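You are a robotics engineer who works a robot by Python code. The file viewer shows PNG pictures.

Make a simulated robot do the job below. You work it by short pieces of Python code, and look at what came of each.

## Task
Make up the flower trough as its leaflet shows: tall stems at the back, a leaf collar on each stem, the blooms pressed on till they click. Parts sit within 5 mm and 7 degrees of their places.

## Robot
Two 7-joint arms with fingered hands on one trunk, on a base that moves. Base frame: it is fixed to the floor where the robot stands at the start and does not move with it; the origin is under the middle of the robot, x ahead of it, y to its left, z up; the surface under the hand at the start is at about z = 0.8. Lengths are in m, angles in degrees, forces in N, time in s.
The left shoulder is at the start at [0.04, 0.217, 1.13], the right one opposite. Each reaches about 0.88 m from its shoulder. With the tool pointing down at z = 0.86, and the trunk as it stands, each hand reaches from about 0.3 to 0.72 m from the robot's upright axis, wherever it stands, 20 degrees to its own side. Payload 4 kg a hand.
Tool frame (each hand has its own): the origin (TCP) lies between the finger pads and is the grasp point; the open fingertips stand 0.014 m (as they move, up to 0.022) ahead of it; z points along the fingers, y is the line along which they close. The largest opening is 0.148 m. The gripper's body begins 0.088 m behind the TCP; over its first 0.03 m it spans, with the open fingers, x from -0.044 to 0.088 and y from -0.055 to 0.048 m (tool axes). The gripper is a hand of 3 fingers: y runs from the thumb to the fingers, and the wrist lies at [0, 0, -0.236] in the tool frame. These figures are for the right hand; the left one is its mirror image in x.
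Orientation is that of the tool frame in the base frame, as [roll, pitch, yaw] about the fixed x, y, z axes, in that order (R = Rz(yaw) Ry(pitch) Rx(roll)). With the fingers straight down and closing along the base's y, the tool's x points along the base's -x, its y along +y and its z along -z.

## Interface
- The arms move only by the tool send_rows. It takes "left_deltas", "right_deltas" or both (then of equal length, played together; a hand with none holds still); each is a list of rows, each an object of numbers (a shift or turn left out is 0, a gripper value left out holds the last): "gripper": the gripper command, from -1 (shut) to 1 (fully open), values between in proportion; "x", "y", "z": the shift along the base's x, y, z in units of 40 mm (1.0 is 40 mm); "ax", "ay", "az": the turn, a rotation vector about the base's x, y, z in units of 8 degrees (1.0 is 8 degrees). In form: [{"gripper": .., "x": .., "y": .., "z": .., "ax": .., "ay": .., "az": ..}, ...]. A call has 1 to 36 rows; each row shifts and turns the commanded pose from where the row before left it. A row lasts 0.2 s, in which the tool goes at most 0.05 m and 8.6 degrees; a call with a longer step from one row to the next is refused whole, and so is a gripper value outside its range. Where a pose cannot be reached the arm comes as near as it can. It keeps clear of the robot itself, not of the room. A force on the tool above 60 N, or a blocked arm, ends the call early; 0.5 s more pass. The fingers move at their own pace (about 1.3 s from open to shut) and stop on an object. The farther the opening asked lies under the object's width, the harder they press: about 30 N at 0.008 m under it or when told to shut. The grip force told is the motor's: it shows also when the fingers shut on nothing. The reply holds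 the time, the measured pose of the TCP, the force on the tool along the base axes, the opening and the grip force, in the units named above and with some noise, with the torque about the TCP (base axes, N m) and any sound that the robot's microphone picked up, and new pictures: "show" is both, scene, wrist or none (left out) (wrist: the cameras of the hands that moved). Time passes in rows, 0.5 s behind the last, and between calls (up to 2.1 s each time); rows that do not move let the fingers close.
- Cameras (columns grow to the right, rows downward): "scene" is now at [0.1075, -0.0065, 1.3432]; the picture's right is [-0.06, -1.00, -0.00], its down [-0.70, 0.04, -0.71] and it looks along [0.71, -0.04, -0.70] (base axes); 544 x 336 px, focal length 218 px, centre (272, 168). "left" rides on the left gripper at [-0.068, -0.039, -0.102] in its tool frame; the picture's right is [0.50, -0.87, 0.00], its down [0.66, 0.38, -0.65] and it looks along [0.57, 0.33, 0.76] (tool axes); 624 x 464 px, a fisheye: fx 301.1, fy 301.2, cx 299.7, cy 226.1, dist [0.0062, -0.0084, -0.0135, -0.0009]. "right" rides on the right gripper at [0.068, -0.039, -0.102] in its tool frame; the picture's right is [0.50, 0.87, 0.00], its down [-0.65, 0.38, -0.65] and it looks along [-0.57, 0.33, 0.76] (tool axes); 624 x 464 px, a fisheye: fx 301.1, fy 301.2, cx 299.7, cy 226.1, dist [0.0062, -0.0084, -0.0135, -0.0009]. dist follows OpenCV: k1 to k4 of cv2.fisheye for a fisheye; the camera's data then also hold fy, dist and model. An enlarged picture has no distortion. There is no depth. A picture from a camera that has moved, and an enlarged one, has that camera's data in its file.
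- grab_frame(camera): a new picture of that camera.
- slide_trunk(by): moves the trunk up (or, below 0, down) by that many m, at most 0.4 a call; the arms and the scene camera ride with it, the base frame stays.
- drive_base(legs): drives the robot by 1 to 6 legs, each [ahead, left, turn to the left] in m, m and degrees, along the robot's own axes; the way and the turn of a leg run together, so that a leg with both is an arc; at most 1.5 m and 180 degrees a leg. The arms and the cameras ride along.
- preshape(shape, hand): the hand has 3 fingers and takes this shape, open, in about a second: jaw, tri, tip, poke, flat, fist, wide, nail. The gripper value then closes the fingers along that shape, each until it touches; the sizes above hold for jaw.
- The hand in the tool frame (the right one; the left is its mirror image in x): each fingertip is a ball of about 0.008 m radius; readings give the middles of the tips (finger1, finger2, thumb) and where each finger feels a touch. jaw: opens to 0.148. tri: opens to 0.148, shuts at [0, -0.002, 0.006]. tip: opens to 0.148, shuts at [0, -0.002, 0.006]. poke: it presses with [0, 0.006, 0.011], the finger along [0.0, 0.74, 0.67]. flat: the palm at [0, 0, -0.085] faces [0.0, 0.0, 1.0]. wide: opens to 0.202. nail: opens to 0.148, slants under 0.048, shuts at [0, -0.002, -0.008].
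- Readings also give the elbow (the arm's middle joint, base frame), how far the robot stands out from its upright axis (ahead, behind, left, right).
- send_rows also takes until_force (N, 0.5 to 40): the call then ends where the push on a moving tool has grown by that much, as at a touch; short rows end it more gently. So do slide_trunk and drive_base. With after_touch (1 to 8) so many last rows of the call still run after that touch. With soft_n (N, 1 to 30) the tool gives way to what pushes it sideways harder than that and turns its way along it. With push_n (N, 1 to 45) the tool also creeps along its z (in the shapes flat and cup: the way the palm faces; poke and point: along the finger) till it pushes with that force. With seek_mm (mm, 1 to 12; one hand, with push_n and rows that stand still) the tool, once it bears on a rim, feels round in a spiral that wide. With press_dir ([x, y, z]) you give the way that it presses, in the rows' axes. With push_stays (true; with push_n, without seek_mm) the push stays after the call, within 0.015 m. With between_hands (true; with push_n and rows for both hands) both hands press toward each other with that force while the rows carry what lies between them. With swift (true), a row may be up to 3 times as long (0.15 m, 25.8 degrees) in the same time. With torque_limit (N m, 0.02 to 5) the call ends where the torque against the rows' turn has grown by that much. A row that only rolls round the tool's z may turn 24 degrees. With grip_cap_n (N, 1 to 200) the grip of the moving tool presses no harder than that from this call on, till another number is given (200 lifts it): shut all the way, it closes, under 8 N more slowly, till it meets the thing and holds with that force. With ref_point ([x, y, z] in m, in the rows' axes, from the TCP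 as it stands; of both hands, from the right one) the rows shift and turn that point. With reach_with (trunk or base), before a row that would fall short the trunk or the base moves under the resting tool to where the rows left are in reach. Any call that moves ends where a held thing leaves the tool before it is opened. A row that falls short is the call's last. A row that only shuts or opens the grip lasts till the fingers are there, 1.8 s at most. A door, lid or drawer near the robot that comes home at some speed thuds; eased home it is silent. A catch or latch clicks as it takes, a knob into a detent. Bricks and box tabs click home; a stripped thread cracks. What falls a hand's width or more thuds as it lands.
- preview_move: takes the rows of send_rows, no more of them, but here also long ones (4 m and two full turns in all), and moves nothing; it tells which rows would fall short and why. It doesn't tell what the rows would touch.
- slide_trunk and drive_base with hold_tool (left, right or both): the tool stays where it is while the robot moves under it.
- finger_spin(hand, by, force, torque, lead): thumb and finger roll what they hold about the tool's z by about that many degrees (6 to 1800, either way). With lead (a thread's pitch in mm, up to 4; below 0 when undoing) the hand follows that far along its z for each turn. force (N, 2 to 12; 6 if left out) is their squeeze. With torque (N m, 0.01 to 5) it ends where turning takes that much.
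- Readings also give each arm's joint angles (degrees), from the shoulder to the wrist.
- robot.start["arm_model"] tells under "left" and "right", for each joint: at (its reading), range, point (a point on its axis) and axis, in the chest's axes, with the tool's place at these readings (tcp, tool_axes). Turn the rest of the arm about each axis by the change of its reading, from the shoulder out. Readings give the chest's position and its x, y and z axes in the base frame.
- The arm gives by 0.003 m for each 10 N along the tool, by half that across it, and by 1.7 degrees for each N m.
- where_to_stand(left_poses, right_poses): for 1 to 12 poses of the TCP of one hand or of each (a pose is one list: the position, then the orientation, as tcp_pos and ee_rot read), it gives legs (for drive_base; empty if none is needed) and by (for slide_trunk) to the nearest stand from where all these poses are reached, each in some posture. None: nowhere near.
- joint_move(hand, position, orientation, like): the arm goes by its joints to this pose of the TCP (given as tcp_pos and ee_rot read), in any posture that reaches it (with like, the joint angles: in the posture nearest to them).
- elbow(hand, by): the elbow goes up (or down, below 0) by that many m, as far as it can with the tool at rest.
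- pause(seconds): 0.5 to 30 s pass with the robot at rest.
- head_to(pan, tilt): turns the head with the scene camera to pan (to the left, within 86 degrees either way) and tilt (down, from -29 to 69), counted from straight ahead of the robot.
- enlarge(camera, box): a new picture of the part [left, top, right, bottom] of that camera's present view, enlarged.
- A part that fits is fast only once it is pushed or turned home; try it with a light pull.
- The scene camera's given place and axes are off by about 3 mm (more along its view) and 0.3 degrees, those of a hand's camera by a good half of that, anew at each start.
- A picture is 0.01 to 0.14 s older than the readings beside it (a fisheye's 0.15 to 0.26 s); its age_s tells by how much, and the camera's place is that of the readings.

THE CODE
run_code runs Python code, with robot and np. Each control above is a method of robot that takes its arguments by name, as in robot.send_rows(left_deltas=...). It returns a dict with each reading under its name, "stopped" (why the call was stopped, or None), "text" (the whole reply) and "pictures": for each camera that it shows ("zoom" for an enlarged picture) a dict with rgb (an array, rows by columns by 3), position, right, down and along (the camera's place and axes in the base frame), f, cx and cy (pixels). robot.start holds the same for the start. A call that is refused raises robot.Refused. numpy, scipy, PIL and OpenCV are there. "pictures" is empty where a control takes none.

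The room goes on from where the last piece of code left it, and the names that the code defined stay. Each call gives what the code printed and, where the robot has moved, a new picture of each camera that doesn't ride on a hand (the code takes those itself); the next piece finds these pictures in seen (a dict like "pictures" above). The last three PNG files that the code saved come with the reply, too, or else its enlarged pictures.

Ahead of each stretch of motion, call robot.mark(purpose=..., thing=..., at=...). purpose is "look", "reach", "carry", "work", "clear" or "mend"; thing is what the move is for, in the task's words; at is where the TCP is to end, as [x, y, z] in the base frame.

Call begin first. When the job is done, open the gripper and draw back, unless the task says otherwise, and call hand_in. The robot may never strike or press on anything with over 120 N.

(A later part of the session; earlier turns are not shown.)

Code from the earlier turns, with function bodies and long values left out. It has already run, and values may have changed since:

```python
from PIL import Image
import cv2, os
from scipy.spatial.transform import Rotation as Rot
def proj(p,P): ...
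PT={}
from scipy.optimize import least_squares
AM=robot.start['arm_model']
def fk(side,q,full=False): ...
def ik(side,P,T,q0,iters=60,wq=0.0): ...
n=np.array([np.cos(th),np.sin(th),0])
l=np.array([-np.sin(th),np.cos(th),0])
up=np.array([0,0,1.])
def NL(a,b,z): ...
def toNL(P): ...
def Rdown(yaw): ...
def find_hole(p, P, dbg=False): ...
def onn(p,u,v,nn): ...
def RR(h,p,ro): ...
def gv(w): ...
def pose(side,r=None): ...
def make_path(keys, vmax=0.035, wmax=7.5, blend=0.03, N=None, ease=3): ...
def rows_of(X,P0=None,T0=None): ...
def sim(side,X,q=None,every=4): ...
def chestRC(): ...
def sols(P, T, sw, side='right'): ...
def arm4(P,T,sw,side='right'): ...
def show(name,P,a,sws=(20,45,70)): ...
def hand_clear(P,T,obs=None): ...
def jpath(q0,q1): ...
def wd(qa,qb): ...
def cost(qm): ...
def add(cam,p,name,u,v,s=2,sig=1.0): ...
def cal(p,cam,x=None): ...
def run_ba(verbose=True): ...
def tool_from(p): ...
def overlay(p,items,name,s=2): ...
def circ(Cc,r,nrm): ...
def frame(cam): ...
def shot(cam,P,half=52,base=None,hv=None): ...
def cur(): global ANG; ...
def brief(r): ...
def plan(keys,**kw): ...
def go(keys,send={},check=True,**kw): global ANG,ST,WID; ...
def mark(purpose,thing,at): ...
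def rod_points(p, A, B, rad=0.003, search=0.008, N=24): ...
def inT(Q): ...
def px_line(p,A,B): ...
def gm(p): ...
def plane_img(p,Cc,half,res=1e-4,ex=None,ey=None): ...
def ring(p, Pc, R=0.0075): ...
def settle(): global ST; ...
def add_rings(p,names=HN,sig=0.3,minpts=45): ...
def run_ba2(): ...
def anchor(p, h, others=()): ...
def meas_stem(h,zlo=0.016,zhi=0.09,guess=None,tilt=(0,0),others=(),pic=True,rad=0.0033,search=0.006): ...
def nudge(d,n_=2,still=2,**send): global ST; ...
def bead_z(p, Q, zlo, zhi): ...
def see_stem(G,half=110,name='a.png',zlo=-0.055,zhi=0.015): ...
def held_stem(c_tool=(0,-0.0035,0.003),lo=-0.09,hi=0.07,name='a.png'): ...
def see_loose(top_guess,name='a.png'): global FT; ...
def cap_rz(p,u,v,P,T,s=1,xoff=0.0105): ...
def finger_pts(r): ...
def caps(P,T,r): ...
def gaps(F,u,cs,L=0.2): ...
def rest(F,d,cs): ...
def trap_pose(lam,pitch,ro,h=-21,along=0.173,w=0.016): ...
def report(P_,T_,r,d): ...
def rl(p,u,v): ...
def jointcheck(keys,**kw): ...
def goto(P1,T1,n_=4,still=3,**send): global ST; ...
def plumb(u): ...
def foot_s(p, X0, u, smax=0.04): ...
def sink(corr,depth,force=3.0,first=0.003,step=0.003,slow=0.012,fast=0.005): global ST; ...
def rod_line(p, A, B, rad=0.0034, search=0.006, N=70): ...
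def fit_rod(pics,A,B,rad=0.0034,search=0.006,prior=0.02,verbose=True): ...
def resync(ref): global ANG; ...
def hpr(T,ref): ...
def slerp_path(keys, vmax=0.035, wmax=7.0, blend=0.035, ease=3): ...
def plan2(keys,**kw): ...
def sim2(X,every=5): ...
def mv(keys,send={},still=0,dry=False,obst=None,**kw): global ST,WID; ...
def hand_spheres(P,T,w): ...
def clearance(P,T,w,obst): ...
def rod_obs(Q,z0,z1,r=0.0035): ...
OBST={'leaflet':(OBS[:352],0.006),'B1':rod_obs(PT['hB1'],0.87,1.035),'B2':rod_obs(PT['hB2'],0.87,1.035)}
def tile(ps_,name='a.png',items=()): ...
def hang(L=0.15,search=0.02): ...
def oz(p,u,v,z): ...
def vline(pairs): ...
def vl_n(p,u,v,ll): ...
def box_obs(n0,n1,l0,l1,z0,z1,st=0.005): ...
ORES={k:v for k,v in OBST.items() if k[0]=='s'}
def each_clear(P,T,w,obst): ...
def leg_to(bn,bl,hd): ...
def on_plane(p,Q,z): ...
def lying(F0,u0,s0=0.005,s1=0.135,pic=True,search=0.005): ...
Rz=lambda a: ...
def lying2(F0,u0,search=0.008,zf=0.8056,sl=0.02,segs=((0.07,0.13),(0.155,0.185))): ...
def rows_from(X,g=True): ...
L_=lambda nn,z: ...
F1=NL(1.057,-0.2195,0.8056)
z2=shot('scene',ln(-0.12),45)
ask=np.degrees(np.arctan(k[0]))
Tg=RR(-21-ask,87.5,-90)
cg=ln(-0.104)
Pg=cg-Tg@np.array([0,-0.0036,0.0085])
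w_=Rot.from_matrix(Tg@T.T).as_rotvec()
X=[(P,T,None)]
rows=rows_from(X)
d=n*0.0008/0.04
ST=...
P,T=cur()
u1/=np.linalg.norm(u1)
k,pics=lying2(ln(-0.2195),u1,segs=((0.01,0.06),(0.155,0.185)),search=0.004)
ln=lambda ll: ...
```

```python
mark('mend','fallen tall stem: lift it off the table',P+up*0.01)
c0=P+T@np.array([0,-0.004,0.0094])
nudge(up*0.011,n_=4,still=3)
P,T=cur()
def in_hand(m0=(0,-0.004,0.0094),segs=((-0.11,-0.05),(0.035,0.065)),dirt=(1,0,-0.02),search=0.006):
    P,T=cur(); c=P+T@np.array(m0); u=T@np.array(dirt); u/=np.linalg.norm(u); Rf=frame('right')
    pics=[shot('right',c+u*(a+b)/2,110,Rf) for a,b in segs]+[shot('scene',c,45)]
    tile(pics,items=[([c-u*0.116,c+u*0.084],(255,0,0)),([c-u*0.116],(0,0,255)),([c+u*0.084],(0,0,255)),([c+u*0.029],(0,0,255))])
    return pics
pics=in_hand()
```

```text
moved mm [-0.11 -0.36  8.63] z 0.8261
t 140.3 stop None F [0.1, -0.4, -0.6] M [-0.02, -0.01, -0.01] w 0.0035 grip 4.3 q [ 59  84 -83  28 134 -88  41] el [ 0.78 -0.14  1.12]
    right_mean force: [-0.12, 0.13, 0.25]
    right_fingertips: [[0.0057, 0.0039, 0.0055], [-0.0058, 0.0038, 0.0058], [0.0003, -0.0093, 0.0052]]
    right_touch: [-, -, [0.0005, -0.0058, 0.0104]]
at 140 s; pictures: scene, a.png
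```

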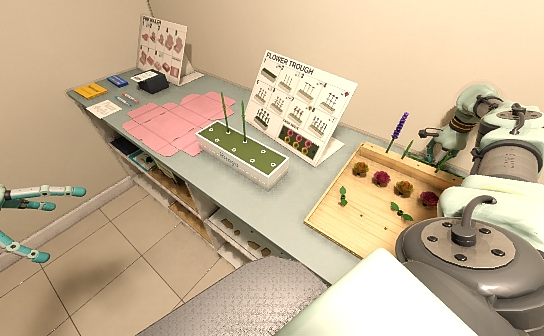

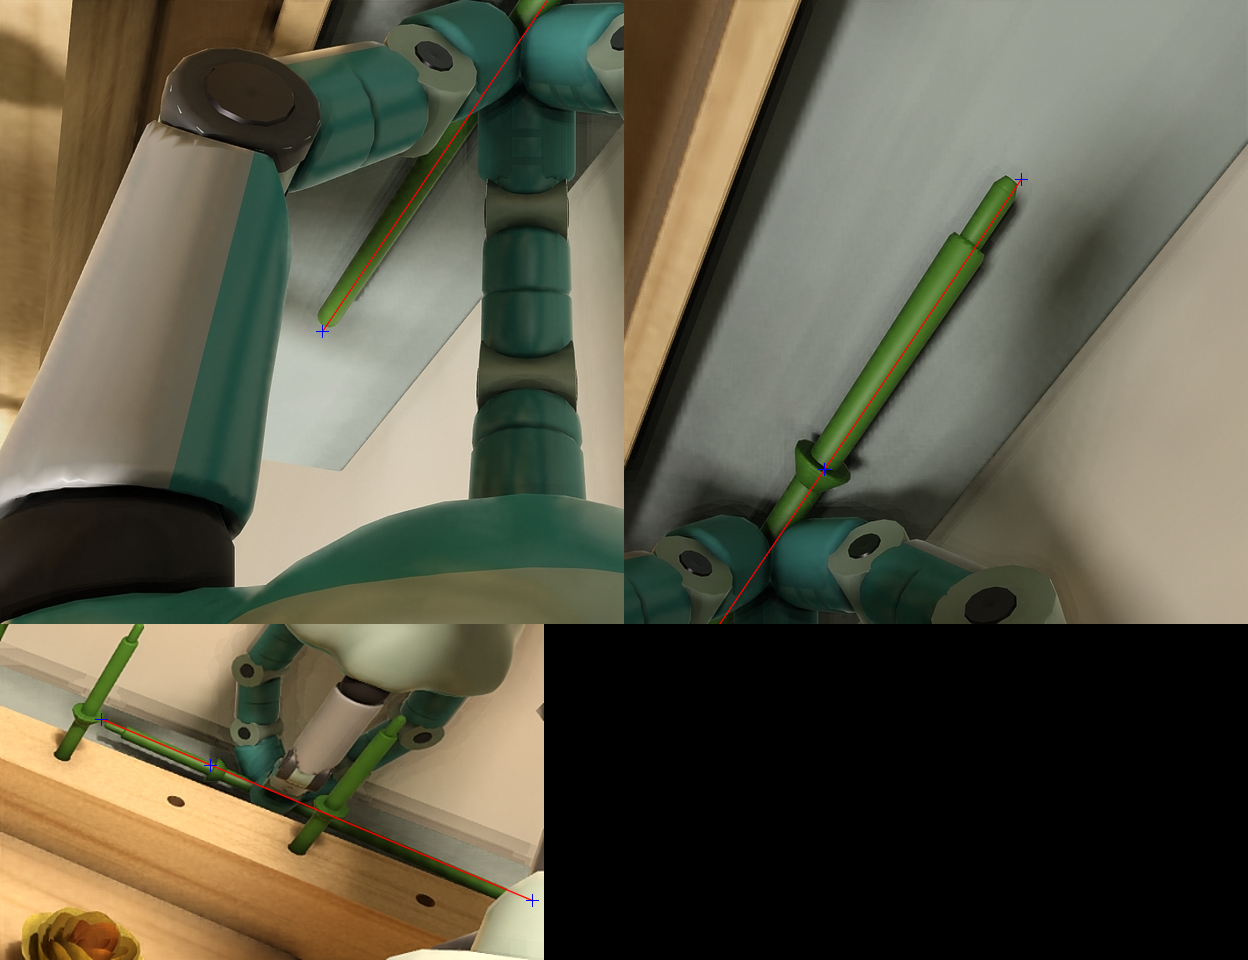

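```python
P,T=cur(); c=P+T@np.array([0,-0.004,0.0104]); u=T@np.array([1,0,-0.02]); u/=np.linalg.norm(u); Rf=frame('right')
pf=shot('right',c-u*0.112,40,Rf); pb=shot('right',c+u*0.029,52,Rf); pt=shot('right',c+u*0.08,52,Rf)
psn=shot('scene',c+u*0.03,30)
tile([pf,pb,pt,psn],items=[([c+u*s],(255,0,0)) for s in (-0.116,0.029,0.072,0.084)])
```

```text
at 140 s; pictures: a.png
```

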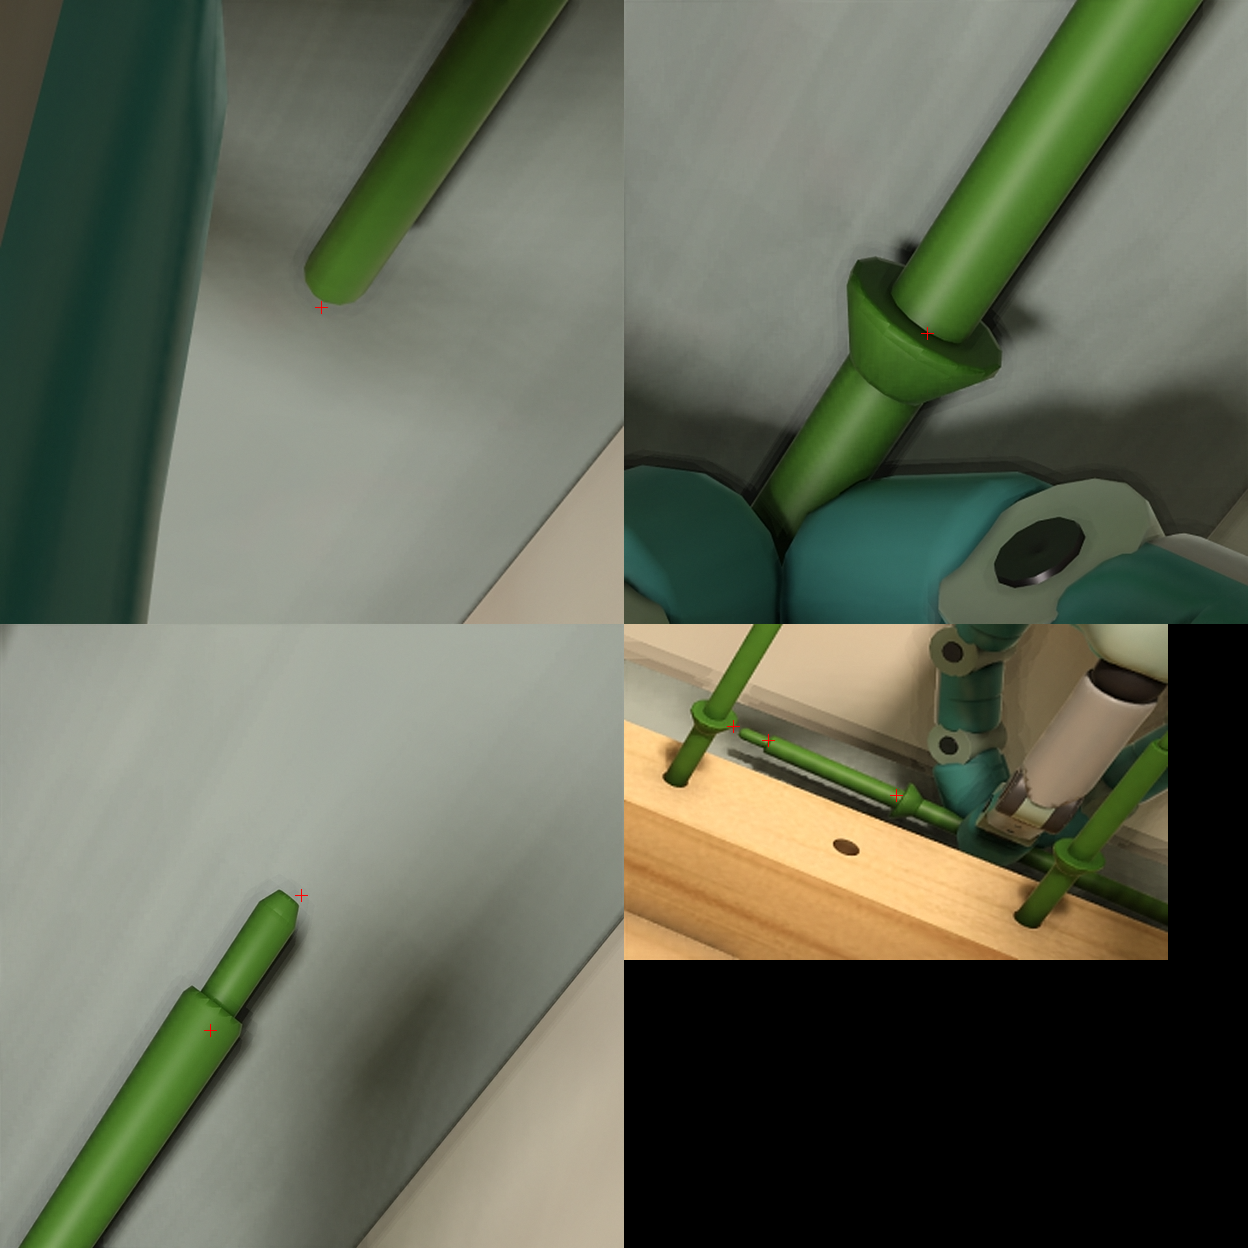

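```python
def collinear(obs):
    # obs: (picture,u,v,s): points at known distances s from the foot
    def f(x):
        F=x[:3]; uu=x[3:]/np.linalg.norm(x[3:]); r=[np.linalg.norm(x[3:])-1]
        for p,a,b,s in obs: r+=list((proj(p,F+uu*s)-[a,b]))
        return r
    s_=least_squares(f,np.r_[c-u*0.116,u],x_scale=1e-3); return s_.x[:3],s_.x[3:]/np.linalg.norm(s_.x[3:]),s_.fun
for sb in (0.144,0.145,0.146):
    F,uu,res=collinear([(pf,336,280,0),(pb,301,316,sb),(pt,288,273,0.2),(pt,216,381,0.188)])
    a=inT(F); d=T.T@uu; print(toNL(F),toNL(F+uu*0.2),'at x=0',((a-d*a[0]/d[0])*1e3).round(1),'s',round(-a[0]/d[0],4),d.round(3),res.round(1))
```

```text
[ 1.0596 -0.22    0.8109] [ 1.0677 -0.0201  0.811 ] at x=0 [ 0.  -3.3 15. ] s 0.1153 [ 1.     0.001 -0.007] [ 0.  -0.7  0.3  3.4 -2.8  5.1 -8.8 -9.2 12.9]
[ 1.0596 -0.2202  0.8107] [ 1.0667 -0.0203  0.8138] at x=0 [ 0.  -3.8 13.4] s 0.1156 [ 1.    -0.004 -0.022] [  0.   -0.8   0.4   3.8  -3.4   5.9 -10.  -10.6  14.9]
[ 1.0596 -0.2204  0.8106] [ 1.0657 -0.0206  0.8166] at x=0 [ 0.  -4.3 11.8] s 0.1158 [ 0.999 -0.008 -0.036] [ -0.   -0.8   0.4   4.3  -4.1   6.6 -11.1 -11.9  16.9]
at 140 s; pictures: none, as the robot has not moved
```

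```python
for sb,st in ((0.144,0.199),(0.1445,0.199),(0.145,0.2),(0.1435,0.199)):
    F,uu,res=collinear([(pf,336,280,0),(pb,301,316,sb),(pt,288,273,st)])
    a=inT(F); d=T.T@uu; print(toNL(F),toNL(F+uu*0.2),'at x=0',((a-d*a[0]/d[0])*1e3).round(1),'s',round(-a[0]/d[0],4),d.round(3),res.round(1))
for p,A_,B_ in ((pf,c-u*0.112,c-u*0.07),(pb,c+u*0.033,c+u*0.052),(pt,c+u*0.057,c+u*0.07)):
    print(rod_line(p,A_,B_,0.0034,0.003)[2:])
r=robot.pause(seconds=0.5); brief(r)
pf2=shot('right',c-u*0.112,40,Rf); pb2=shot('right',c+u*0.029,52,Rf); pt2=shot('right',c+u*0.08,52,Rf)
ims=[np.dstack([np.asarray(a['rgb'])[...,2],np.asarray(b['rgb'])[...,2],np.asarray(b['rgb'])[...,2]]) for a,b in ((pf,pf2),(pt,pt2))]
Image.fromarray(np.hstack(ims).astype(np.uint8)).save('a.png')
```

```text
[ 1.0596 -0.2199  0.8108] [ 1.0671 -0.02    0.8126] at x=0 [ 0.  -3.6 14.1] s 0.1152 [ 1.    -0.002 -0.015] [ 0.  -0.3 -0.2  0.9  0.6 -0.8 -0.5]
[ 1.0596 -0.22    0.8108] [ 1.0666 -0.0202  0.814 ] at x=0 [ 0.  -3.9 13.3] s 0.1154 [ 1.    -0.004 -0.022] [-0.  -0.3 -0.2  0.9  0.6 -0.8 -0.5]
[ 1.0598 -0.2209  0.8102] [ 1.067  -0.021   0.8128] at x=0 [ 0.  -3.6 14.2] s 0.1162 [ 1.    -0.003 -0.019] [-0.  -0.3 -0.2  0.9  0.6 -0.8 -0.5]
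[ 1.0595 -0.2197  0.8109] [ 1.0676 -0.0199  0.8112] at x=0 [ 0.  -3.4 14.8] s 0.1151 [ 1.     0.    -0.007] [-0.  -0.3 -0.2  0.9  0.6 -0.8 -0.5]
(np.float64(0.0034000000000000007), np.float64(1.340328751983387), np.float64(1.0))
(np.float64(0.003450000000000001), np.float64(1.881067258971078), np.float64(1.0))
(np.float64(0.003450000000000001), np.float64(2.093591686657497), np.float64(1.0))
t 140.8 stop None F [0.0, 0.3, -0.3] M [0.0, -0.01, 0.01] w 0.0035 grip 4.1 q [ 59  84 -83  28 134 -88  41] el [ 0.78 -0.14  1.12]
    right_mean force: [-0.09, -0.1, -0.07]
    right_fingertips: [[0.0057, 0.0039, 0.0055], [-0.0058, 0.0038, 0.0058], [0.0003, -0.0093, 0.0052]]
    right_touch: [-, -, [0.0, -0.0062, 0.0104]]
at 141 s; pictures: scene, a.png
```

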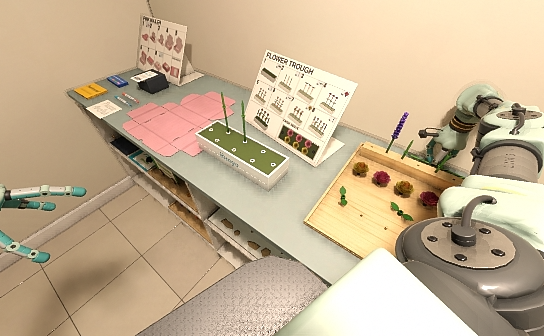

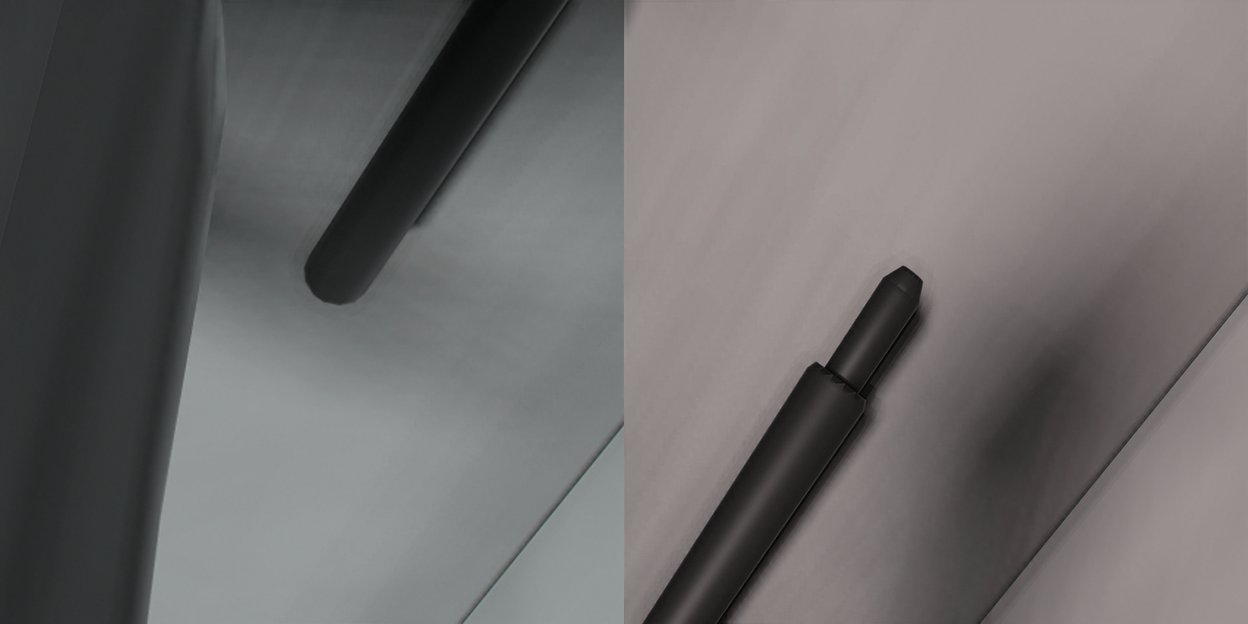

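```python
r=robot.pause(seconds=3); brief(r)
pf3=shot('right',c-u*0.112,40,Rf); pb3=shot('right',c+u*0.029,52,Rf); pt3=shot('right',c+u*0.08,52,Rf)
def gmask(p):
    im=np.asarray(p['rgb']).astype(np.float32)+3; g=im[...,1]/im[...,2]
    return np.clip((g-1.4)/0.5,0,1)
for a,b,nm in ((pf,pf3,'foot'),(pb,pb3,'bead'),(pt,pt3,'tip')):
    ma,mb=gmask(a),gmask(b)
    W=np.eye(2,3,dtype=np.float32)
    cc,W=cv2.findTransformECC(cv2.GaussianBlur(ma,(0,0),2),cv2.GaussianBlur(mb,(0,0),2),W,cv2.MOTION_TRANSLATION)
    print(nm,W[:,2].round(2),'area',ma.sum().round(),mb.sum().round())
ims=[np.dstack([gmask(a),gmask(b),gmask(b)])*255 for a,b in ((pf,pf3),(pt,pt3))]
Image.fromarray(np.hstack(ims).astype(np.uint8)).save('a.png')
```

```text
t 143.8 stop None F [0.4, -0.5, -0.1] M [0.03, 0.01, -0.01] w 0.0035 grip 3.8 q [ 59  84 -83  28 134 -88  41] el [ 0.78 -0.14  1.12]
    right_mean force: [0.06, 0.05, -0.04]
    right_fingertips: [[0.0057, 0.0039, 0.0055], [-0.0058, 0.0038, 0.0058], [0.0003, -0.0093, 0.0052]]
    right_touch: [-, -, [-0.0003, -0.0058, 0.0098]]
foot [ 0.01 -0.04] area 24249.0 24213.0
bead [ 0.02 -0.03] area 60266.0 60154.0
tip [0.06 0.01] area 24633.0 24704.0
at 144 s; pictures: scene, a.png
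```

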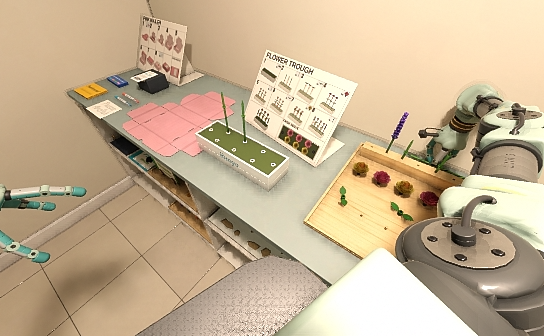

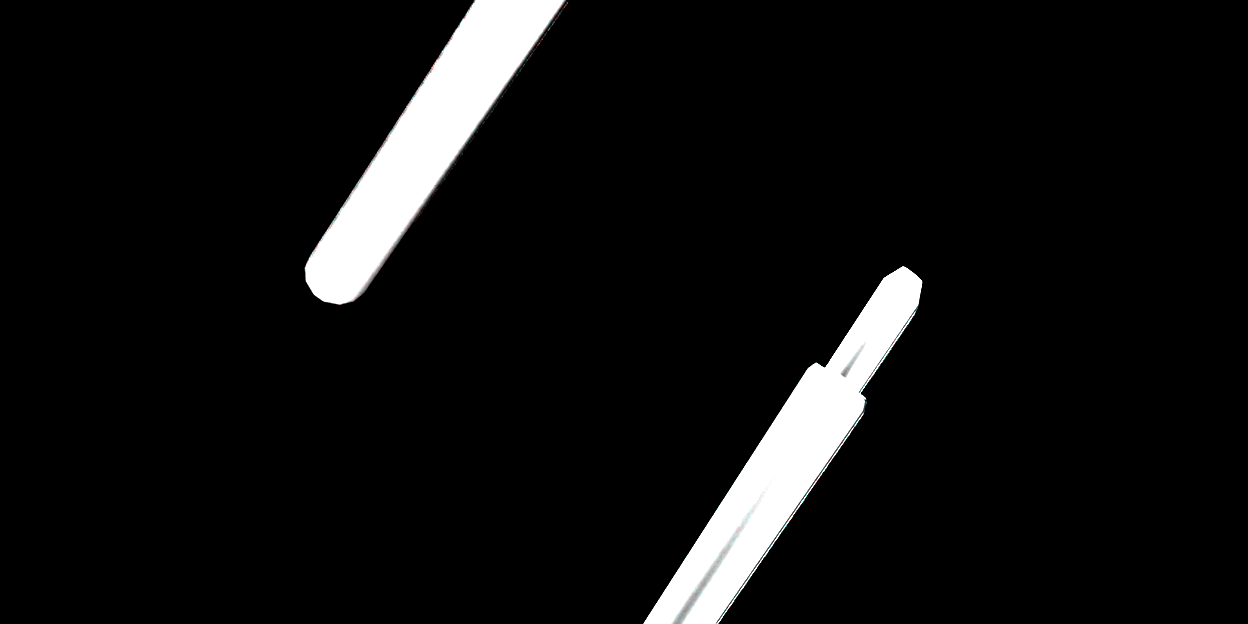

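```python
P,T=cur()
for dz in (0,0.025,0.05,0.075): print(dz,each_clear(P+up*dz,T,0.002,ORES))
mark('carry','tall stem to the back row, right hole',P+up*0.075)
ST=robot.slide_trunk(by=0.075); brief(ST); print(ST['chest position'])
P,T=cur(); print(toNL(P))
pics=in_hand(m0=(0,-0.0037,0.0137),dirt=(1,-0.003,-0.018))
print(list(OBST))
```

```text
0 {'s2': 55.6, 's7': 89.0, 's3': 27.4, 's5': 29.8, 's8': 145.2, 'wall': 14.2, 'rack': 15.3, 'rim': 16.0}
0.025 {'s2': 55.6, 's7': 91.6, 's3': 32.0, 's5': 29.9, 's8': 147.5, 'wall': 14.2, 'rack': 32.3, 'rim': 29.2}
0.05 {'s2': 55.6, 's7': 91.7, 's3': 46.3, 's5': 29.9, 's8': 151.0, 'wall': 14.2, 'rack': 49.5, 'rim': 48.1}
0.075 {'s2': 55.6, 's7': 94.4, 's3': 65.7, 's5': 30.0, 's8': 151.1, 'wall': 14.2, 'rack': 62.6, 'rim': 70.4}
t 145.4 stop None F [0.1, -0.7, -0.4] M [-0.01, -0.02, 0.0] w 0.0035 grip 4.1 q [ 58  83 -81  27 134 -88  41] el [ 0.78 -0.14  1.2 ]
    right_fingertips: [[0.0057, 0.0039, 0.0055], [-0.0058, 0.0038, 0.0058], [0.0003, -0.0093, 0.0052]]
    right_touch: [-, -, [0.0003, -0.0059, 0.0098]]
[0.1745, -0.1181, 1.2274]
[ 1.0676 -0.1041  0.9012]
['leaflet', 'B1', 'B2', 's2', 's7', 's3', 's5', 's8']
at 145 s; pictures: scene, a.png
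```

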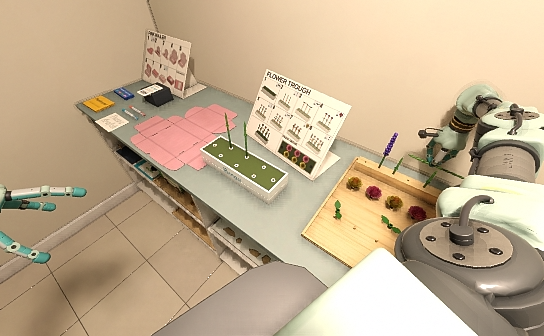

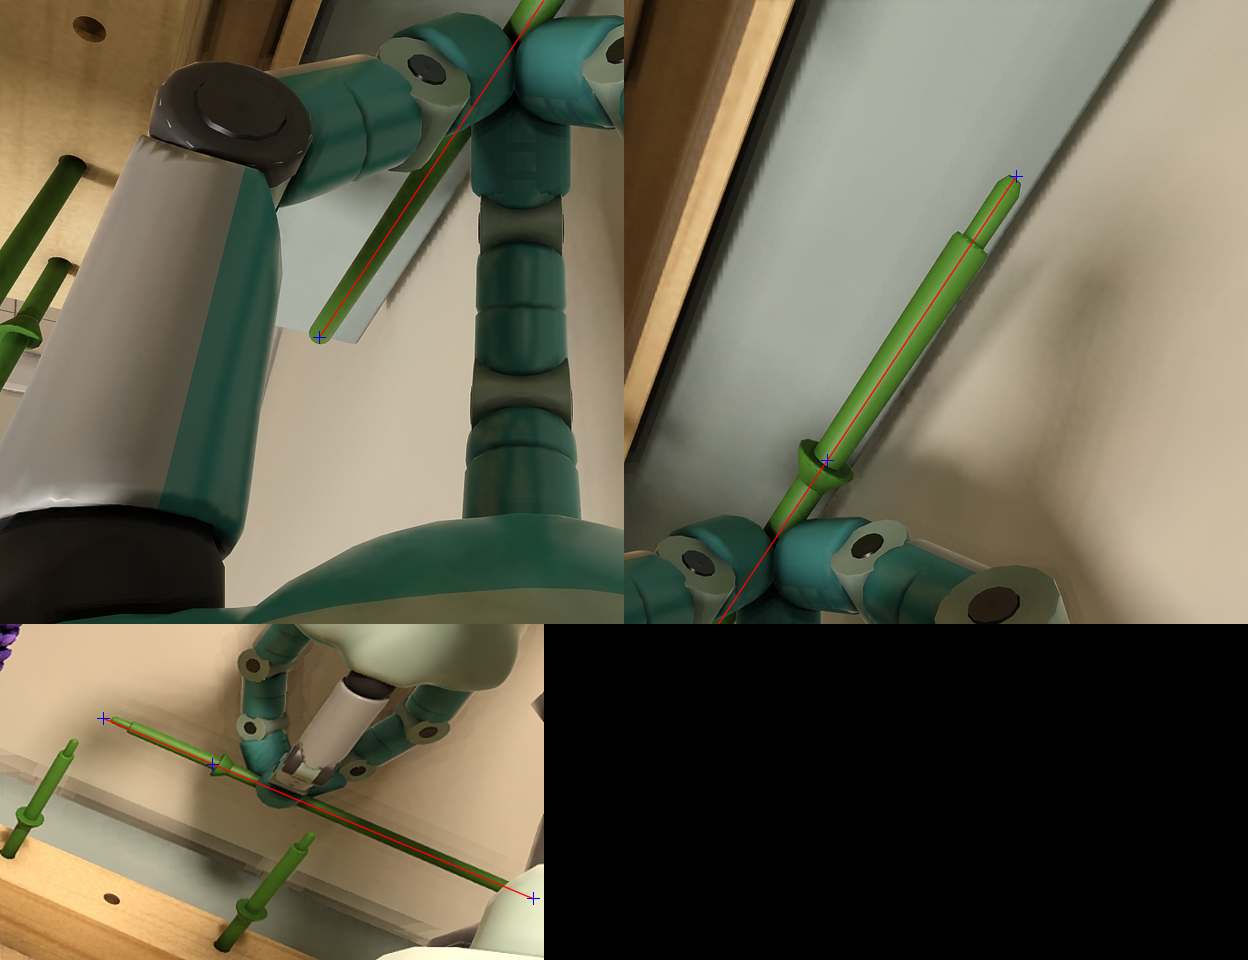

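```python
HM=np.array([0,-0.0037,0.0132]); HU=np.array([1,-0.003,-0.018]); HU/=np.linalg.norm(HU); HS=0.1155
def stem_clear(P,T,obst,lo=-HS,hi=0.084):
    S=np.array([P+T@(HM+HU*s) for s in np.linspace(lo,hi,41)]); best=(9,None)
    for nm,(Q,r) in obst.items():
        d=(np.linalg.norm(S[:,None]-Q[None],axis=2)-0.004-r).min()
        if d<best[0]: best=(round(float(d),4),nm)
    return best
ALL=dict(ORES); ALL.update(OBST)
x0,y0,h0=ST['robot x, y, heading']; B0=np.array([x0,y0,0]); B1=NL(0.167,0.222,0); h1=15.6
Th=RR(35,0,0); Th=plumb(Th@HU)@Th
Ph=PT['hB3']+up*(0.03+HS)-Th@HM
Pw=Ph-Th[:,2]*0.02+up*0.005
Pa=B0+Rz(h0-h1)@(Pw-B1); Ta=Rz(h0-h1)@Th
print(toNL(Pw),toNL(Pa),hpr(Ta,(69,0,0)))
P,T=cur()
def slerpT(Ta_,Tb_,f): return Rot.from_rotvec(Rot.from_matrix(Tb_@Ta_.T).as_rotvec()*f).as_matrix()@Ta_
T1=RR(-21,78,-90)
keys=[(NL(1.055,-0.085,0.975),T1),(NL(0.93,-0.07,0.985),T1),(NL(0.76,0.08,1.01),slerpT(T1,Ta,0.4)),(Pa,Ta)]
X=mv(keys,dry=True,obst=ALL,vmax=0.035,wmax=6,ease=4)
for x in X: print(toNL(x[0]).round(3),stem_clear(x[0],x[1],ALL),round(clearance(x[0],x[1],0.002,ALL)[0],3),'foot',toNL(x[0]+x[1]@(HM-HU*HS)).round(3))
```

```text
[0.6878 0.3515 1.0188] [0.5613 0.3496 1.0188] [69.4015  1.0312  0.1719]
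least clearance 13.4 mm ('wall', [0.0, 0.0, -236.0]) row 0 of 25
25 right hand would fall short: row 18, 19, 21, 22, 23, 24, 25 (row 18: joint 4 at its end (1 is at the shoulder); short by 0.032 m and 5.0 degrees; another posture of the arm reaches the last pose; with reach_with the robot looks for a place from which the rows are in reach)
right fingertips at the last pose, as now bent (base frame): [[0.654, 0.129, 1.025], [0.654, 0.13, 1.013], [0.641, 0.134, 1.019]]
0 [ 1.068 -0.104  0.901] [ 60.  79. -80.  20. 133. -91.  38.] 0.0002 el [ 0.78 -0.12  1.18] wr [ 1.06 -0.1   1.14]
5 [ 1.005 -0.079  0.979] [ 63. 105. -78.  80. 114. -83.  72.] 0.0 el [ 0.74 -0.25  1.26] wr [ 0.96 -0.08  1.21]
10 [ 0.857 -0.005  0.996] [ 68. 117. -81. 117. 107. -68.  92.] 0.0 el [ 0.7  -0.31  1.29] wr [ 0.82 -0.07  1.22]
15 [0.735 0.114 1.011] [ 81. 115. -96. 138.  78. -43. 115.] 0.0 el [ 0.7  -0.32  1.24] wr [ 0.71 -0.04  1.18]
17 [0.694 0.17  1.013] [  93.  110. -111.  141.   54.  -35.  132.] 0.0064 el [ 0.72 -0.29  1.21] wr [ 0.69 -0.02  1.15]
18 [0.674 0.197 1.014] [ 103.  106. -125.  141.   38.  -32.  143.] 0.0106 el [ 0.73 -0.27  1.19] wr [ 0.67 -0.    1.13]
19 [0.653 0.225 1.015] [ 119.  103. -144.  141.   17.  -32.  160.] 0.0121 el [ 0.75 -0.24  1.18] wr [0.66 0.01 1.11]
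20 [0.633 0.253 1.016] [ 118.   98. -144.  141.   10.  -31.  169.] 0.0248 el [ 0.76 -0.22  1.19] wr [0.65 0.03 1.12]
21 [0.612 0.28  1.017] [ 120.   94. -144.  141.   12.  -30.  169.] 0.0505 el [ 0.77 -0.2   1.2 ] wr [0.65 0.04 1.13]
22 [0.592 0.308 1.017] [ 121.   91. -144.  141.   13.  -29.  169.] 0.078 el [ 0.77 -0.18  1.21] wr [0.65 0.06 1.14]
25 [0.561 0.35  1.019] [  3.  50. -29. 134. -13. -39. 166.] 0.0 el [ 0.69 -0.13  0.98] wr [0.56 0.11 1.02]
[ 1.068 -0.104  0.901] (0.0494, 'wall') 0.013 foot [ 1.06  -0.219  0.887]
[ 1.066 -0.102  0.909] (0.0511, 'wall') 0.019 foot [ 1.06  -0.217  0.895]
[ 1.063 -0.098  0.926] (0.0541, 'wall') 0.028 foot [ 1.058 -0.213  0.911]
[ 1.059 -0.091  0.95 ] (0.0594, 'wall') 0.035 foot [ 1.056 -0.207  0.935]
[ 1.038 -0.083  0.975] (0.0481, 's7') 0.053 foot [ 1.038 -0.199  0.959]
[ 1.005 -0.079  0.979] (0.02, 's7') 0.039 foot [ 1.004 -0.194  0.963]
[ 0.97  -0.075  0.982] (0.0125, 's7') 0.037 foot [ 0.97  -0.19   0.966]
[ 0.937 -0.068  0.985] (0.0371, 's2') 0.054 foot [ 0.937 -0.184  0.968]
[ 0.908 -0.05   0.988] (0.0599, 's2') 0.067 foot [ 0.909 -0.164  0.963]
[ 0.882 -0.028  0.992] (0.0857, 's2') 0.079 foot [ 0.884 -0.139  0.957]
[ 0.857 -0.005  0.996] (0.1113, 's2') 0.098 foot [ 0.859 -0.113  0.95 ]
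[0.831 0.017 1.   ] (0.1306, 'leaflet') 0.122 foot [ 0.834 -0.085  0.944]
[0.805 0.04  1.003] (0.1366, 'leaflet') 0.146 foot [ 0.808 -0.057  0.939]
[0.78  0.063 1.007] (0.1503, 'leaflet') 0.165 foot [ 0.783 -0.028  0.933]
[0.756 0.087 1.01 ] (0.1666, 'leaflet') 0.167 foot [0.759 0.004 0.928]
[0.735 0.114 1.011] (0.1756, 'leaflet') 0.168 foot [0.738 0.039 0.922]
[0.714 0.142 1.012] (0.1788, 'leaflet') 0.173 foot [0.717 0.076 0.916]
[0.694 0.17  1.013] (0.1757, 'leaflet') 0.182 foot [0.696 0.113 0.911]
[0.674 0.197 1.014] (0.1722, 'leaflet') 0.193 foot [0.675 0.151 0.907]
[0.653 0.225 1.015] (0.1778, 'leaflet') 0.2 foot [0.654 0.189 0.904]
[0.633 0.253 1.016] (0.191, 'B2') 0.202 foot [0.633 0.228 0.902]
[0.612 0.28  1.017] (0.1826, 'B2') 0.185 foot [0.612 0.266 0.901]
[0.592 0.308 1.017] (0.1757, 'B2') 0.172 foot [0.59  0.305 0.901]
[0.577 0.329 1.018] (0.1727, 'B2') 0.166 foot [0.574 0.334 0.902]
[0.566 0.343 1.019] (0.1722, 'B2') 0.164 foot [0.563 0.353 0.903]
[0.561 0.35  1.019] (0.1724, 'B2') 0.163 foot [0.558 0.363 0.903]
at 145 s; pictures: scene
```

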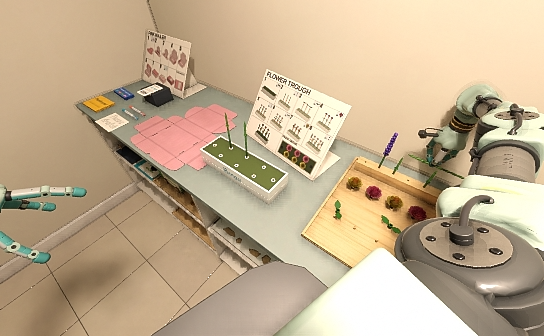

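```python
print([ (j['range']) for j in robot.start['arm_model']['right']['joints']] if 'joints' in robot.start['arm_model']['right'] else robot.start['arm_model']['right'])
def sim3(X,q,B,hd,cz=1.229,every=4,quiet=False):
    Rb=Rz(hd); C=np.array([B[0],B[1],cz])+Rb@np.array([0.003,0.001,0]); q=np.array(q,float); Q=[]
    for i,x in enumerate(X):
        q,e=ik('right',Rb.T@(x[0]-C),Rb.T@x[1],q); Q.append((q,e))
        if not quiet and (i%every==0 or i==len(X)-1 or e>2e-3):
            pts=fk('right',q,True)[2]; print(i,toNL(x[0]).round(3),np.round(q),round(e,4),'el',toNL(Rb@pts[3]+C).round(2),'wr',toNL(Rb@pts[5]+C).round(2))
    return Q
# part 1 here
Pm=NL(0.86,-0.03,1.0); Tm=RR(-5,45,-35)
P,T=cur()
keys=[(NL(1.055,-0.08,0.975),T1),(NL(0.94,-0.065,0.99),RR(-21,72,-88)),(Pm,Tm)]
X=mv(keys,dry=True,obst=ALL,vmax=0.035,wmax=6,ease=4)
Q=sim3(X,ST['right_joint angles'],B0,h0,quiet=True); q=Q[-1][0]
print(min(stem_clear(x[0],x[1],ALL) for x in X))
for f in (0.25,0.5,0.75,1):
    q=sim3([(Pm,Tm)],q,B0+(B1-B0)*f,h0+(h1-h0)*f)[-1][0]
for hd in (25,35,45,55):
    Th=RR(hd,0,0); Th=plumb(Th@HU)@Th; Ph=PT['hB3']+up*(0.02+HS)-Th@HM
    X2=slerp_path([(Pm,Tm,0),(Ph+up*0.02-l*0.08,Th,0),(Ph,Th,0),(Ph-up*0.056,Th,0)],vmax=0.035,wmax=6)
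    print(hd); sim3(X2,q,B1,h1,every=5)
```

```text
{'at': [122.3, 54.01, -87.68, 101.26, -125.63, 149.26, 81.78], 'range': [[-66.0, 170.0], [-23.0, 147.0], [-147.0, 147.0], [2.0, 144.0], [-164.0, 164.0], [-164.0, 164.0], [-172.0, 172.0]], 'point': [[0.0351, -0.145, 0.0012], [0.0351, -0.2152, 0.0012], [0.0894, -0.3038, 0.036], [0.2359, -0.4929, 0.1311], [0.3033, -0.448, 0.1785], [0.4072, -0.3093, 0.2536], [0.4076, -0.3094, 0.1986]], 'axis': [[0.0, -1.0, 0.0012], [0.5379, -0.001, -0.843], [0.4953, -0.8088, 0.3171], [-0.5651, -0.0228, 0.8247], [0.5503, 0.7344, 0.3974], [0.1277, 0.8562, -0.5006], [0.0077, -0.0016, -1.0]], 'slides': [False, False, False, False, False, False, False], 'tcp': [0.409, -0.3097, 0.0179], 'tool_axes': [[-1.0, 0.0001, -0.0077], [0.0002, 1.0, -0.0016], [0.0077, -0.0016, -1.0]]}
least clearance 13.4 mm ('wall', [0.0, 0.0, -236.0]) row 0 of 17
17 every row is in reach
right fingertips at the last pose, as now bent (base frame): [[0.8, -0.336, 1.002], [0.793, -0.343, 0.994], [0.791, -0.328, 0.993]]
0 [ 1.068 -0.104  0.901] [ 60.  79. -80.  20. 133. -91.  38.] 0.0002 el [ 0.78 -0.12  1.18] wr [ 1.06 -0.1   1.14]
5 [ 1.013 -0.075  0.98 ] [ 64. 104. -78.  80. 111. -81.  73.] 0.0001 el [ 0.74 -0.25  1.26] wr [ 0.96 -0.07  1.21]
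10 [ 0.911 -0.052  0.994] [ 64. 118. -83. 118.  86. -69. 116.] 0.0001 el [ 0.7  -0.32  1.29] wr [ 0.81 -0.08  1.2 ]
15 [ 0.867 -0.033  0.999] [ 74. 121. -96. 138.  56. -76. 164.] 0.0001 el [ 0.68 -0.34  1.27] wr [ 0.71 -0.08  1.17]
17 [ 0.86 -0.03  1.  ] [  83.  121. -102.  140.   55.  -83.  169.] 0.0001 el [ 0.68 -0.34  1.24] wr [ 0.7  -0.08  1.17]
(0.0136, 's2')
0 [ 0.86 -0.03  1.  ] [  84.  119. -102.  137.   53.  -74.  158.] 0.0001 el [ 0.63 -0.34  1.24] wr [ 0.7  -0.08  1.17]
0 [ 0.86 -0.03  1.  ] [  83.  115. -101.  131.   54.  -64.  146.] 0.0002 el [ 0.58 -0.32  1.24] wr [ 0.7  -0.08  1.17]
0 [ 0.86 -0.03  1.  ] [ 82. 111. -99. 123.  57. -55. 133.] 0.0 el [ 0.53 -0.29  1.24] wr [ 0.7  -0.08  1.17]
0 [ 0.86 -0.03  1.  ] [ 81. 104. -96. 114.  64. -47. 118.] 0.0 el [ 0.49 -0.25  1.24] wr [ 0.7  -0.08  1.17]
25
0 [ 0.86 -0.03  1.  ] [ 81. 104. -96. 114.  64. -47. 118.] 0.0 el [ 0.49 -0.25  1.24] wr [ 0.7  -0.08  1.17]
5 [0.797 0.094 1.009] [  94.  103. -117.  131.   24.  -40.  158.] 0.0001 el [ 0.5  -0.25  1.21] wr [ 0.62 -0.02  1.13]
7 [0.765 0.156 1.014] [ 120.  103. -144.  137.   11.  -42.  169.] 0.0102 el [ 0.5  -0.24  1.18] wr [0.6  0.01 1.11]
8 [0.749 0.187 1.016] [ 120.  102. -144.  138.   10.  -38.  169.] 0.0301 el [ 0.51 -0.24  1.18] wr [0.59 0.02 1.11]
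9 [0.733 0.218 1.018] [ 121.  101. -144.  139.   10.  -34.  169.] 0.0512 el [ 0.51 -0.24  1.18] wr [0.59 0.02 1.12]
10 [0.717 0.249 1.02 ] [ 122.  100. -144.  140.   10.  -31.  169.] 0.0733 el [ 0.52 -0.23  1.19] wr [0.59 0.03 1.13]
11 [0.703 0.28  1.022] [ 122.   98. -144.  141.   10.  -29.  169.] 0.0962 el [ 0.53 -0.23  1.19] wr [0.59 0.04 1.13]
12 [0.697 0.314 1.017] [ 123.   93. -144.  141.   13.  -30.  169.] 0.1186 el [ 0.55 -0.21  1.21] wr [0.6  0.06 1.14]
15 [0.697 0.369 0.959] [  1.  36. -32. 124. -28. -43. 169.] 0.0 el [ 0.47 -0.07  0.93] wr [0.53 0.2  0.96]
16 [0.697 0.369 0.947] [ -0.  35. -31. 123. -30. -41. 169.] 0.0001 el [ 0.46 -0.07  0.92] wr [0.53 0.2  0.95]
35
0 [ 0.86 -0.03  1.  ] [ 81. 104. -96. 114.  64. -47. 118.] 0.0 el [ 0.49 -0.25  1.24] wr [ 0.7  -0.08  1.17]
5 [0.797 0.094 1.009] [  94.  104. -115.  129.   30.  -33.  148.] 0.0001 el [ 0.49 -0.25  1.21] wr [ 0.64 -0.03  1.13]
8 [0.75  0.186 1.016] [ 119.  102. -144.  134.    4.  -28.  169.] 0.0173 el [ 0.51 -0.24  1.18] wr [0.61 0.01 1.1 ]
9 [0.735 0.217 1.018] [ 120.  100. -144.  136.    4.  -25.  169.] 0.0374 el [ 0.52 -0.24  1.19] wr [0.61 0.02 1.11]
10 [0.719 0.248 1.021] [ 121.   98. -144.  137.    5.  -22.  169.] 0.0586 el [ 0.53 -0.23  1.19] wr [0.61 0.03 1.12]
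11 [0.705 0.28  1.022] [ 121.   96. -144.  137.    6.  -21.  169.] 0.0807 el [ 0.54 -0.22  1.2 ] wr [0.61 0.04 1.13]
12 [0.699 0.313 1.017] [ 120.   91. -144.  134.    2.  -13.  169.] 0.1042 el [ 0.56 -0.21  1.22] wr [0.63 0.05 1.13]
15 [0.699 0.368 0.959] [  1.  42. -29. 122. -25. -27. 165.] 0.0001 el [ 0.49 -0.1   0.95] wr [0.57 0.17 0.96]
16 [0.699 0.368 0.947] [ -0.  41. -28. 120. -28. -25. 165.] 0.0 el [ 0.48 -0.09  0.94] wr [0.57 0.17 0.95]
45
0 [ 0.86 -0.03  1.  ] [ 81. 104. -96. 114.  64. -47. 118.] 0.0 el [ 0.49 -0.25  1.24] wr [ 0.7  -0.08  1.17]
5 [0.802 0.085 1.009] [  90.  104. -110.  125.   41.  -27.  133.] 0.0001 el [ 0.49 -0.25  1.22] wr [ 0.65 -0.04  1.14]
9 [0.747 0.197 1.017] [ 119.  101. -144.  130.   -3.  -16.  169.] 0.0141 el [ 0.51 -0.24  1.18] wr [0.63 0.   1.1 ]
10 [0.732 0.225 1.019] [ 119.   99. -144.  131.   -2.  -13.  169.] 0.0326 el [ 0.52 -0.23  1.19] wr [0.63 0.01 1.11]
11 [0.718 0.254 1.021] [ 120.   96. -144.  132.   -1.  -12.  169.] 0.0523 el [ 0.54 -0.23  1.2 ] wr [0.63 0.03 1.12]
12 [0.705 0.285 1.022] [ 121.   93. -144.  133.    1.  -11.  169.] 0.0731 el [ 0.55 -0.21  1.21] wr [0.63 0.04 1.13]
15 [0.701 0.367 0.981] [  5.  50. -30. 120. -20. -15. 163.] 0.0001 el [ 0.53 -0.12  0.99] wr [0.61 0.15 0.99]
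17 [0.701 0.368 0.947] [  2.  46. -27. 115. -26.  -8. 161.] 0.0 el [ 0.5  -0.11  0.97] wr [0.61 0.15 0.95]
55
0 [ 0.86 -0.03  1.  ] [ 81. 104. -96. 114.  64. -47. 118.] 0.0 el [ 0.49 -0.25  1.24] wr [ 0.7  -0.08  1.17]
5 [0.808 0.076 1.008] [  85.  104. -105.  122.   55.  -24.  118.] 0.0001 el [ 0.49 -0.25  1.23] wr [ 0.66 -0.05  1.14]
10 [0.745 0.203 1.017] [ 113.   96. -144.  124.   94.   11.   58.] 0.0002 el [ 0.53 -0.23  1.2 ] wr [ 0.65 -0.    1.08]
15 [0.704 0.349 1.006] [  90.   64. -140.  117.   83.   55.   50.] 0.0 el [ 0.66 -0.08  1.21] wr [0.65 0.12 1.01]
18 [0.704 0.367 0.947] [  80.   56. -137.  108.   79.   63.   49.] 0.0 el [ 0.67 -0.03  1.17] wr [0.65 0.14 0.95]
at 145 s; pictures: scene
```

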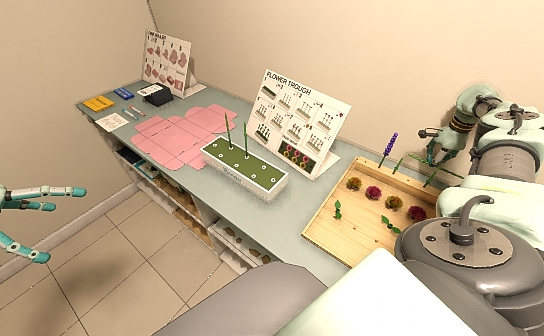

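```python
def family(Pq,Tq,B,hd,cz=1.229,N=150,seed=0):
    rng=np.random.default_rng(seed); lo,hi=np.array(AM['right']['range']).T
    Rb=Rz(hd); C=np.array([B[0],B[1],cz]); out=[]
    for _ in range(N):
        q,e=ik('right',Rb.T@(Pq-C),Rb.T@Tq,lo+(hi-lo)*rng.random(7),iters=80)
        if e<5e-4: out.append(q)
    out=np.array(out); return out[np.argsort(out[:,0])]
def rel(x,B,hd): # pose at stand (B,hd) -> the same arm pose at the present stand
    x0,y0,h0=ST['robot x, y, heading']; return (np.array([x0,y0,0])+Rz(h0-hd)@(x[0]-B),Rz(h0-hd)@x[1],None)
P,T=cur()
Pm=NL(0.88,-0.04,1.0); Tm=RR(-15,60,-65)
for hd in (20,30,40,50):
    Th=RR(hd,0,0); Th=plumb(Th@HU)@Th; Ph=PT['hB3']+up*(0.02+HS)-Th@HM
    f=family(Ph-up*0.03,Th,B1,h1,N=60); print(hd); print(np.round(f[f[:,5]<0][::3]).astype(int))
    Xa=[(P,T,None),(NL(1.055,-0.08,0.975),T1,None),(NL(0.94,-0.065,0.99),RR(-21,72,-88),None),(Pm,Tm,None)]
    Xa+=[rel((Pm,Tm),B0+(B1-B0)*f_,h0+(h1-h0)*f_) for f_ in (0.25,0.5,0.75,1)]
    X2=slerp_path([(Pm,Tm,0),(Ph+up*0.02-l*0.08,Th,0),(Ph,Th,0),(Ph-up*0.056,Th,0)],vmax=0.04,wmax=8)
    Xa+=[rel(x,B1,h1) for x in X2[1:]]
    print(len(Xa),robot.preview_move(right_deltas=rows_from(Xa,False))['text'].split('\n')[0])
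```

```text
20
[[  -7    0    0  127   18  -37   91]
 [  -4  -19   17  127   47  -47   56]
 [   2   32  -31  127  -24  -52  166]
 [   4   34  -34  127  -25  -54  169]
 [  17   44  -54  127  -27  -69 -169]
 [  65   47 -119  127   -9 -109 -122]]
23 every row is in reach
30
[[  -6   17   -5  125   24  -32  101]
 [  -3  -10   17  125   61  -54   58]
 [   3   41  -31  125  -23  -39  167]
 [   4   42  -33  125  -24  -39  169]
 [  32   56  -73  125  -32  -63 -153]
 [  72   51 -127  125  -22  -93 -120]]
23 every row is in reach
40
[[  -4   14    5  121   65  -40   67]
 [   5   47  -31  121  -23  -23  167]
 [   5   48  -32  121  -25  -23  169]
 [   9  -20   39  121   84  -89   52]
 [  30   60  -69  121  -45  -43 -149]
 [  78   55 -134  121  -38  -78 -116]]
24 every row is in reach
50
[[  -2   31   -5  115   83  -29   57]
 [   7   52  -31  115  -25   -5  165]
 [   7   52  -31  115  -29   -5  169]
 [  19  -20   51  115   99 -115   58]
 [  57   64 -101  116  -64  -44 -119]
 [  82   57 -136  116  -56  -64 -107]]
24 every row is in reach
at 145 s; pictures: scene
```

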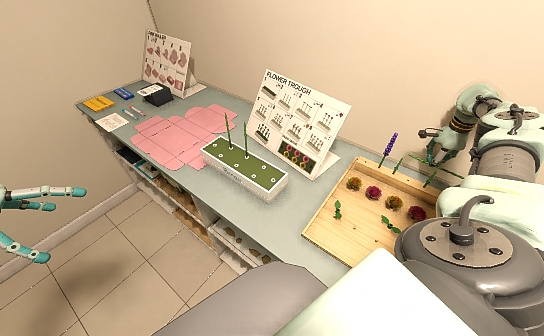

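```python
keys=[(NL(1.055,-0.078,0.975),T1),(NL(0.94,-0.070,0.99),RR(-21,74,-90)),(Pm,Tm)]
X=mv(keys,dry=True,obst=ALL,vmax=0.03,wmax=5,ease=4)
print(sorted(stem_clear(x[0],x[1],ALL) for x in X)[:3])
assert min(stem_clear(x[0],x[1],ALL) for x in X)[0]>0.011
mark('carry','tall stem to the back row, right hole',Pm)
mv(keys,vmax=0.03,wmax=5,ease=4)
pics=in_hand(m0=HM,dirt=HU)
print(leg_to(0.167,0.222,15.6))
```

```text
least clearance 13.4 mm ('wall', [0.0, 0.0, -236.0]) row 0 of 14
14 every row is in reach
right fingertips at the last pose, as now bent (base frame): [[0.815, -0.351, 0.999], [0.808, -0.36, 0.995], [0.802, -0.347, 0.991]]
0 [ 1.068 -0.104  0.901] [ 60.  79. -80.  20. 133. -91.  38.] 0.0002 el [ 0.78 -0.12  1.18] wr [ 1.06 -0.1   1.14]
5 [ 1.024 -0.076  0.979] [ 64. 102. -77.  74. 113. -83.  69.] 0.0001 el [ 0.75 -0.24  1.26] wr [ 0.97 -0.08  1.21]
10 [ 0.911 -0.055  0.995] [ 62. 116. -79. 116.  93. -75. 110.] 0.0001 el [ 0.71 -0.3   1.3 ] wr [ 0.82 -0.06  1.21]
14 [ 0.88 -0.04  1.  ] [ 62. 117. -80. 128.  80. -78. 136.] 0.0 el [ 0.7  -0.31  1.3 ] wr [ 0.76 -0.05  1.2 ]
[(0.0164, 's7'), (0.0181, 's7'), (0.0329, 's2')]
rows 14 at [ 0.8791 -0.0422  1.0009] err mm [-0.9 -2.2  0.9]
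t 148.6 stop None F [-0.1, 0.1, -1.0] M [0.02, -0.01, 0.0] w 0.0036 grip 4.2 q [ 62 118 -81 129  80 -78 137] el [ 0.7  -0.31  1.3 ]
    right_fingertips: [[0.0057, 0.0039, 0.0055], [-0.0067, 0.0028, 0.006], [0.0003, -0.0093, 0.0052]]
    right_touch: [-, -, [-0.0006, -0.006, 0.0096]]
[0.2014949824110534, 0.19503417071582257, -34.4]
at 149 s; pictures: scene, a.png
```

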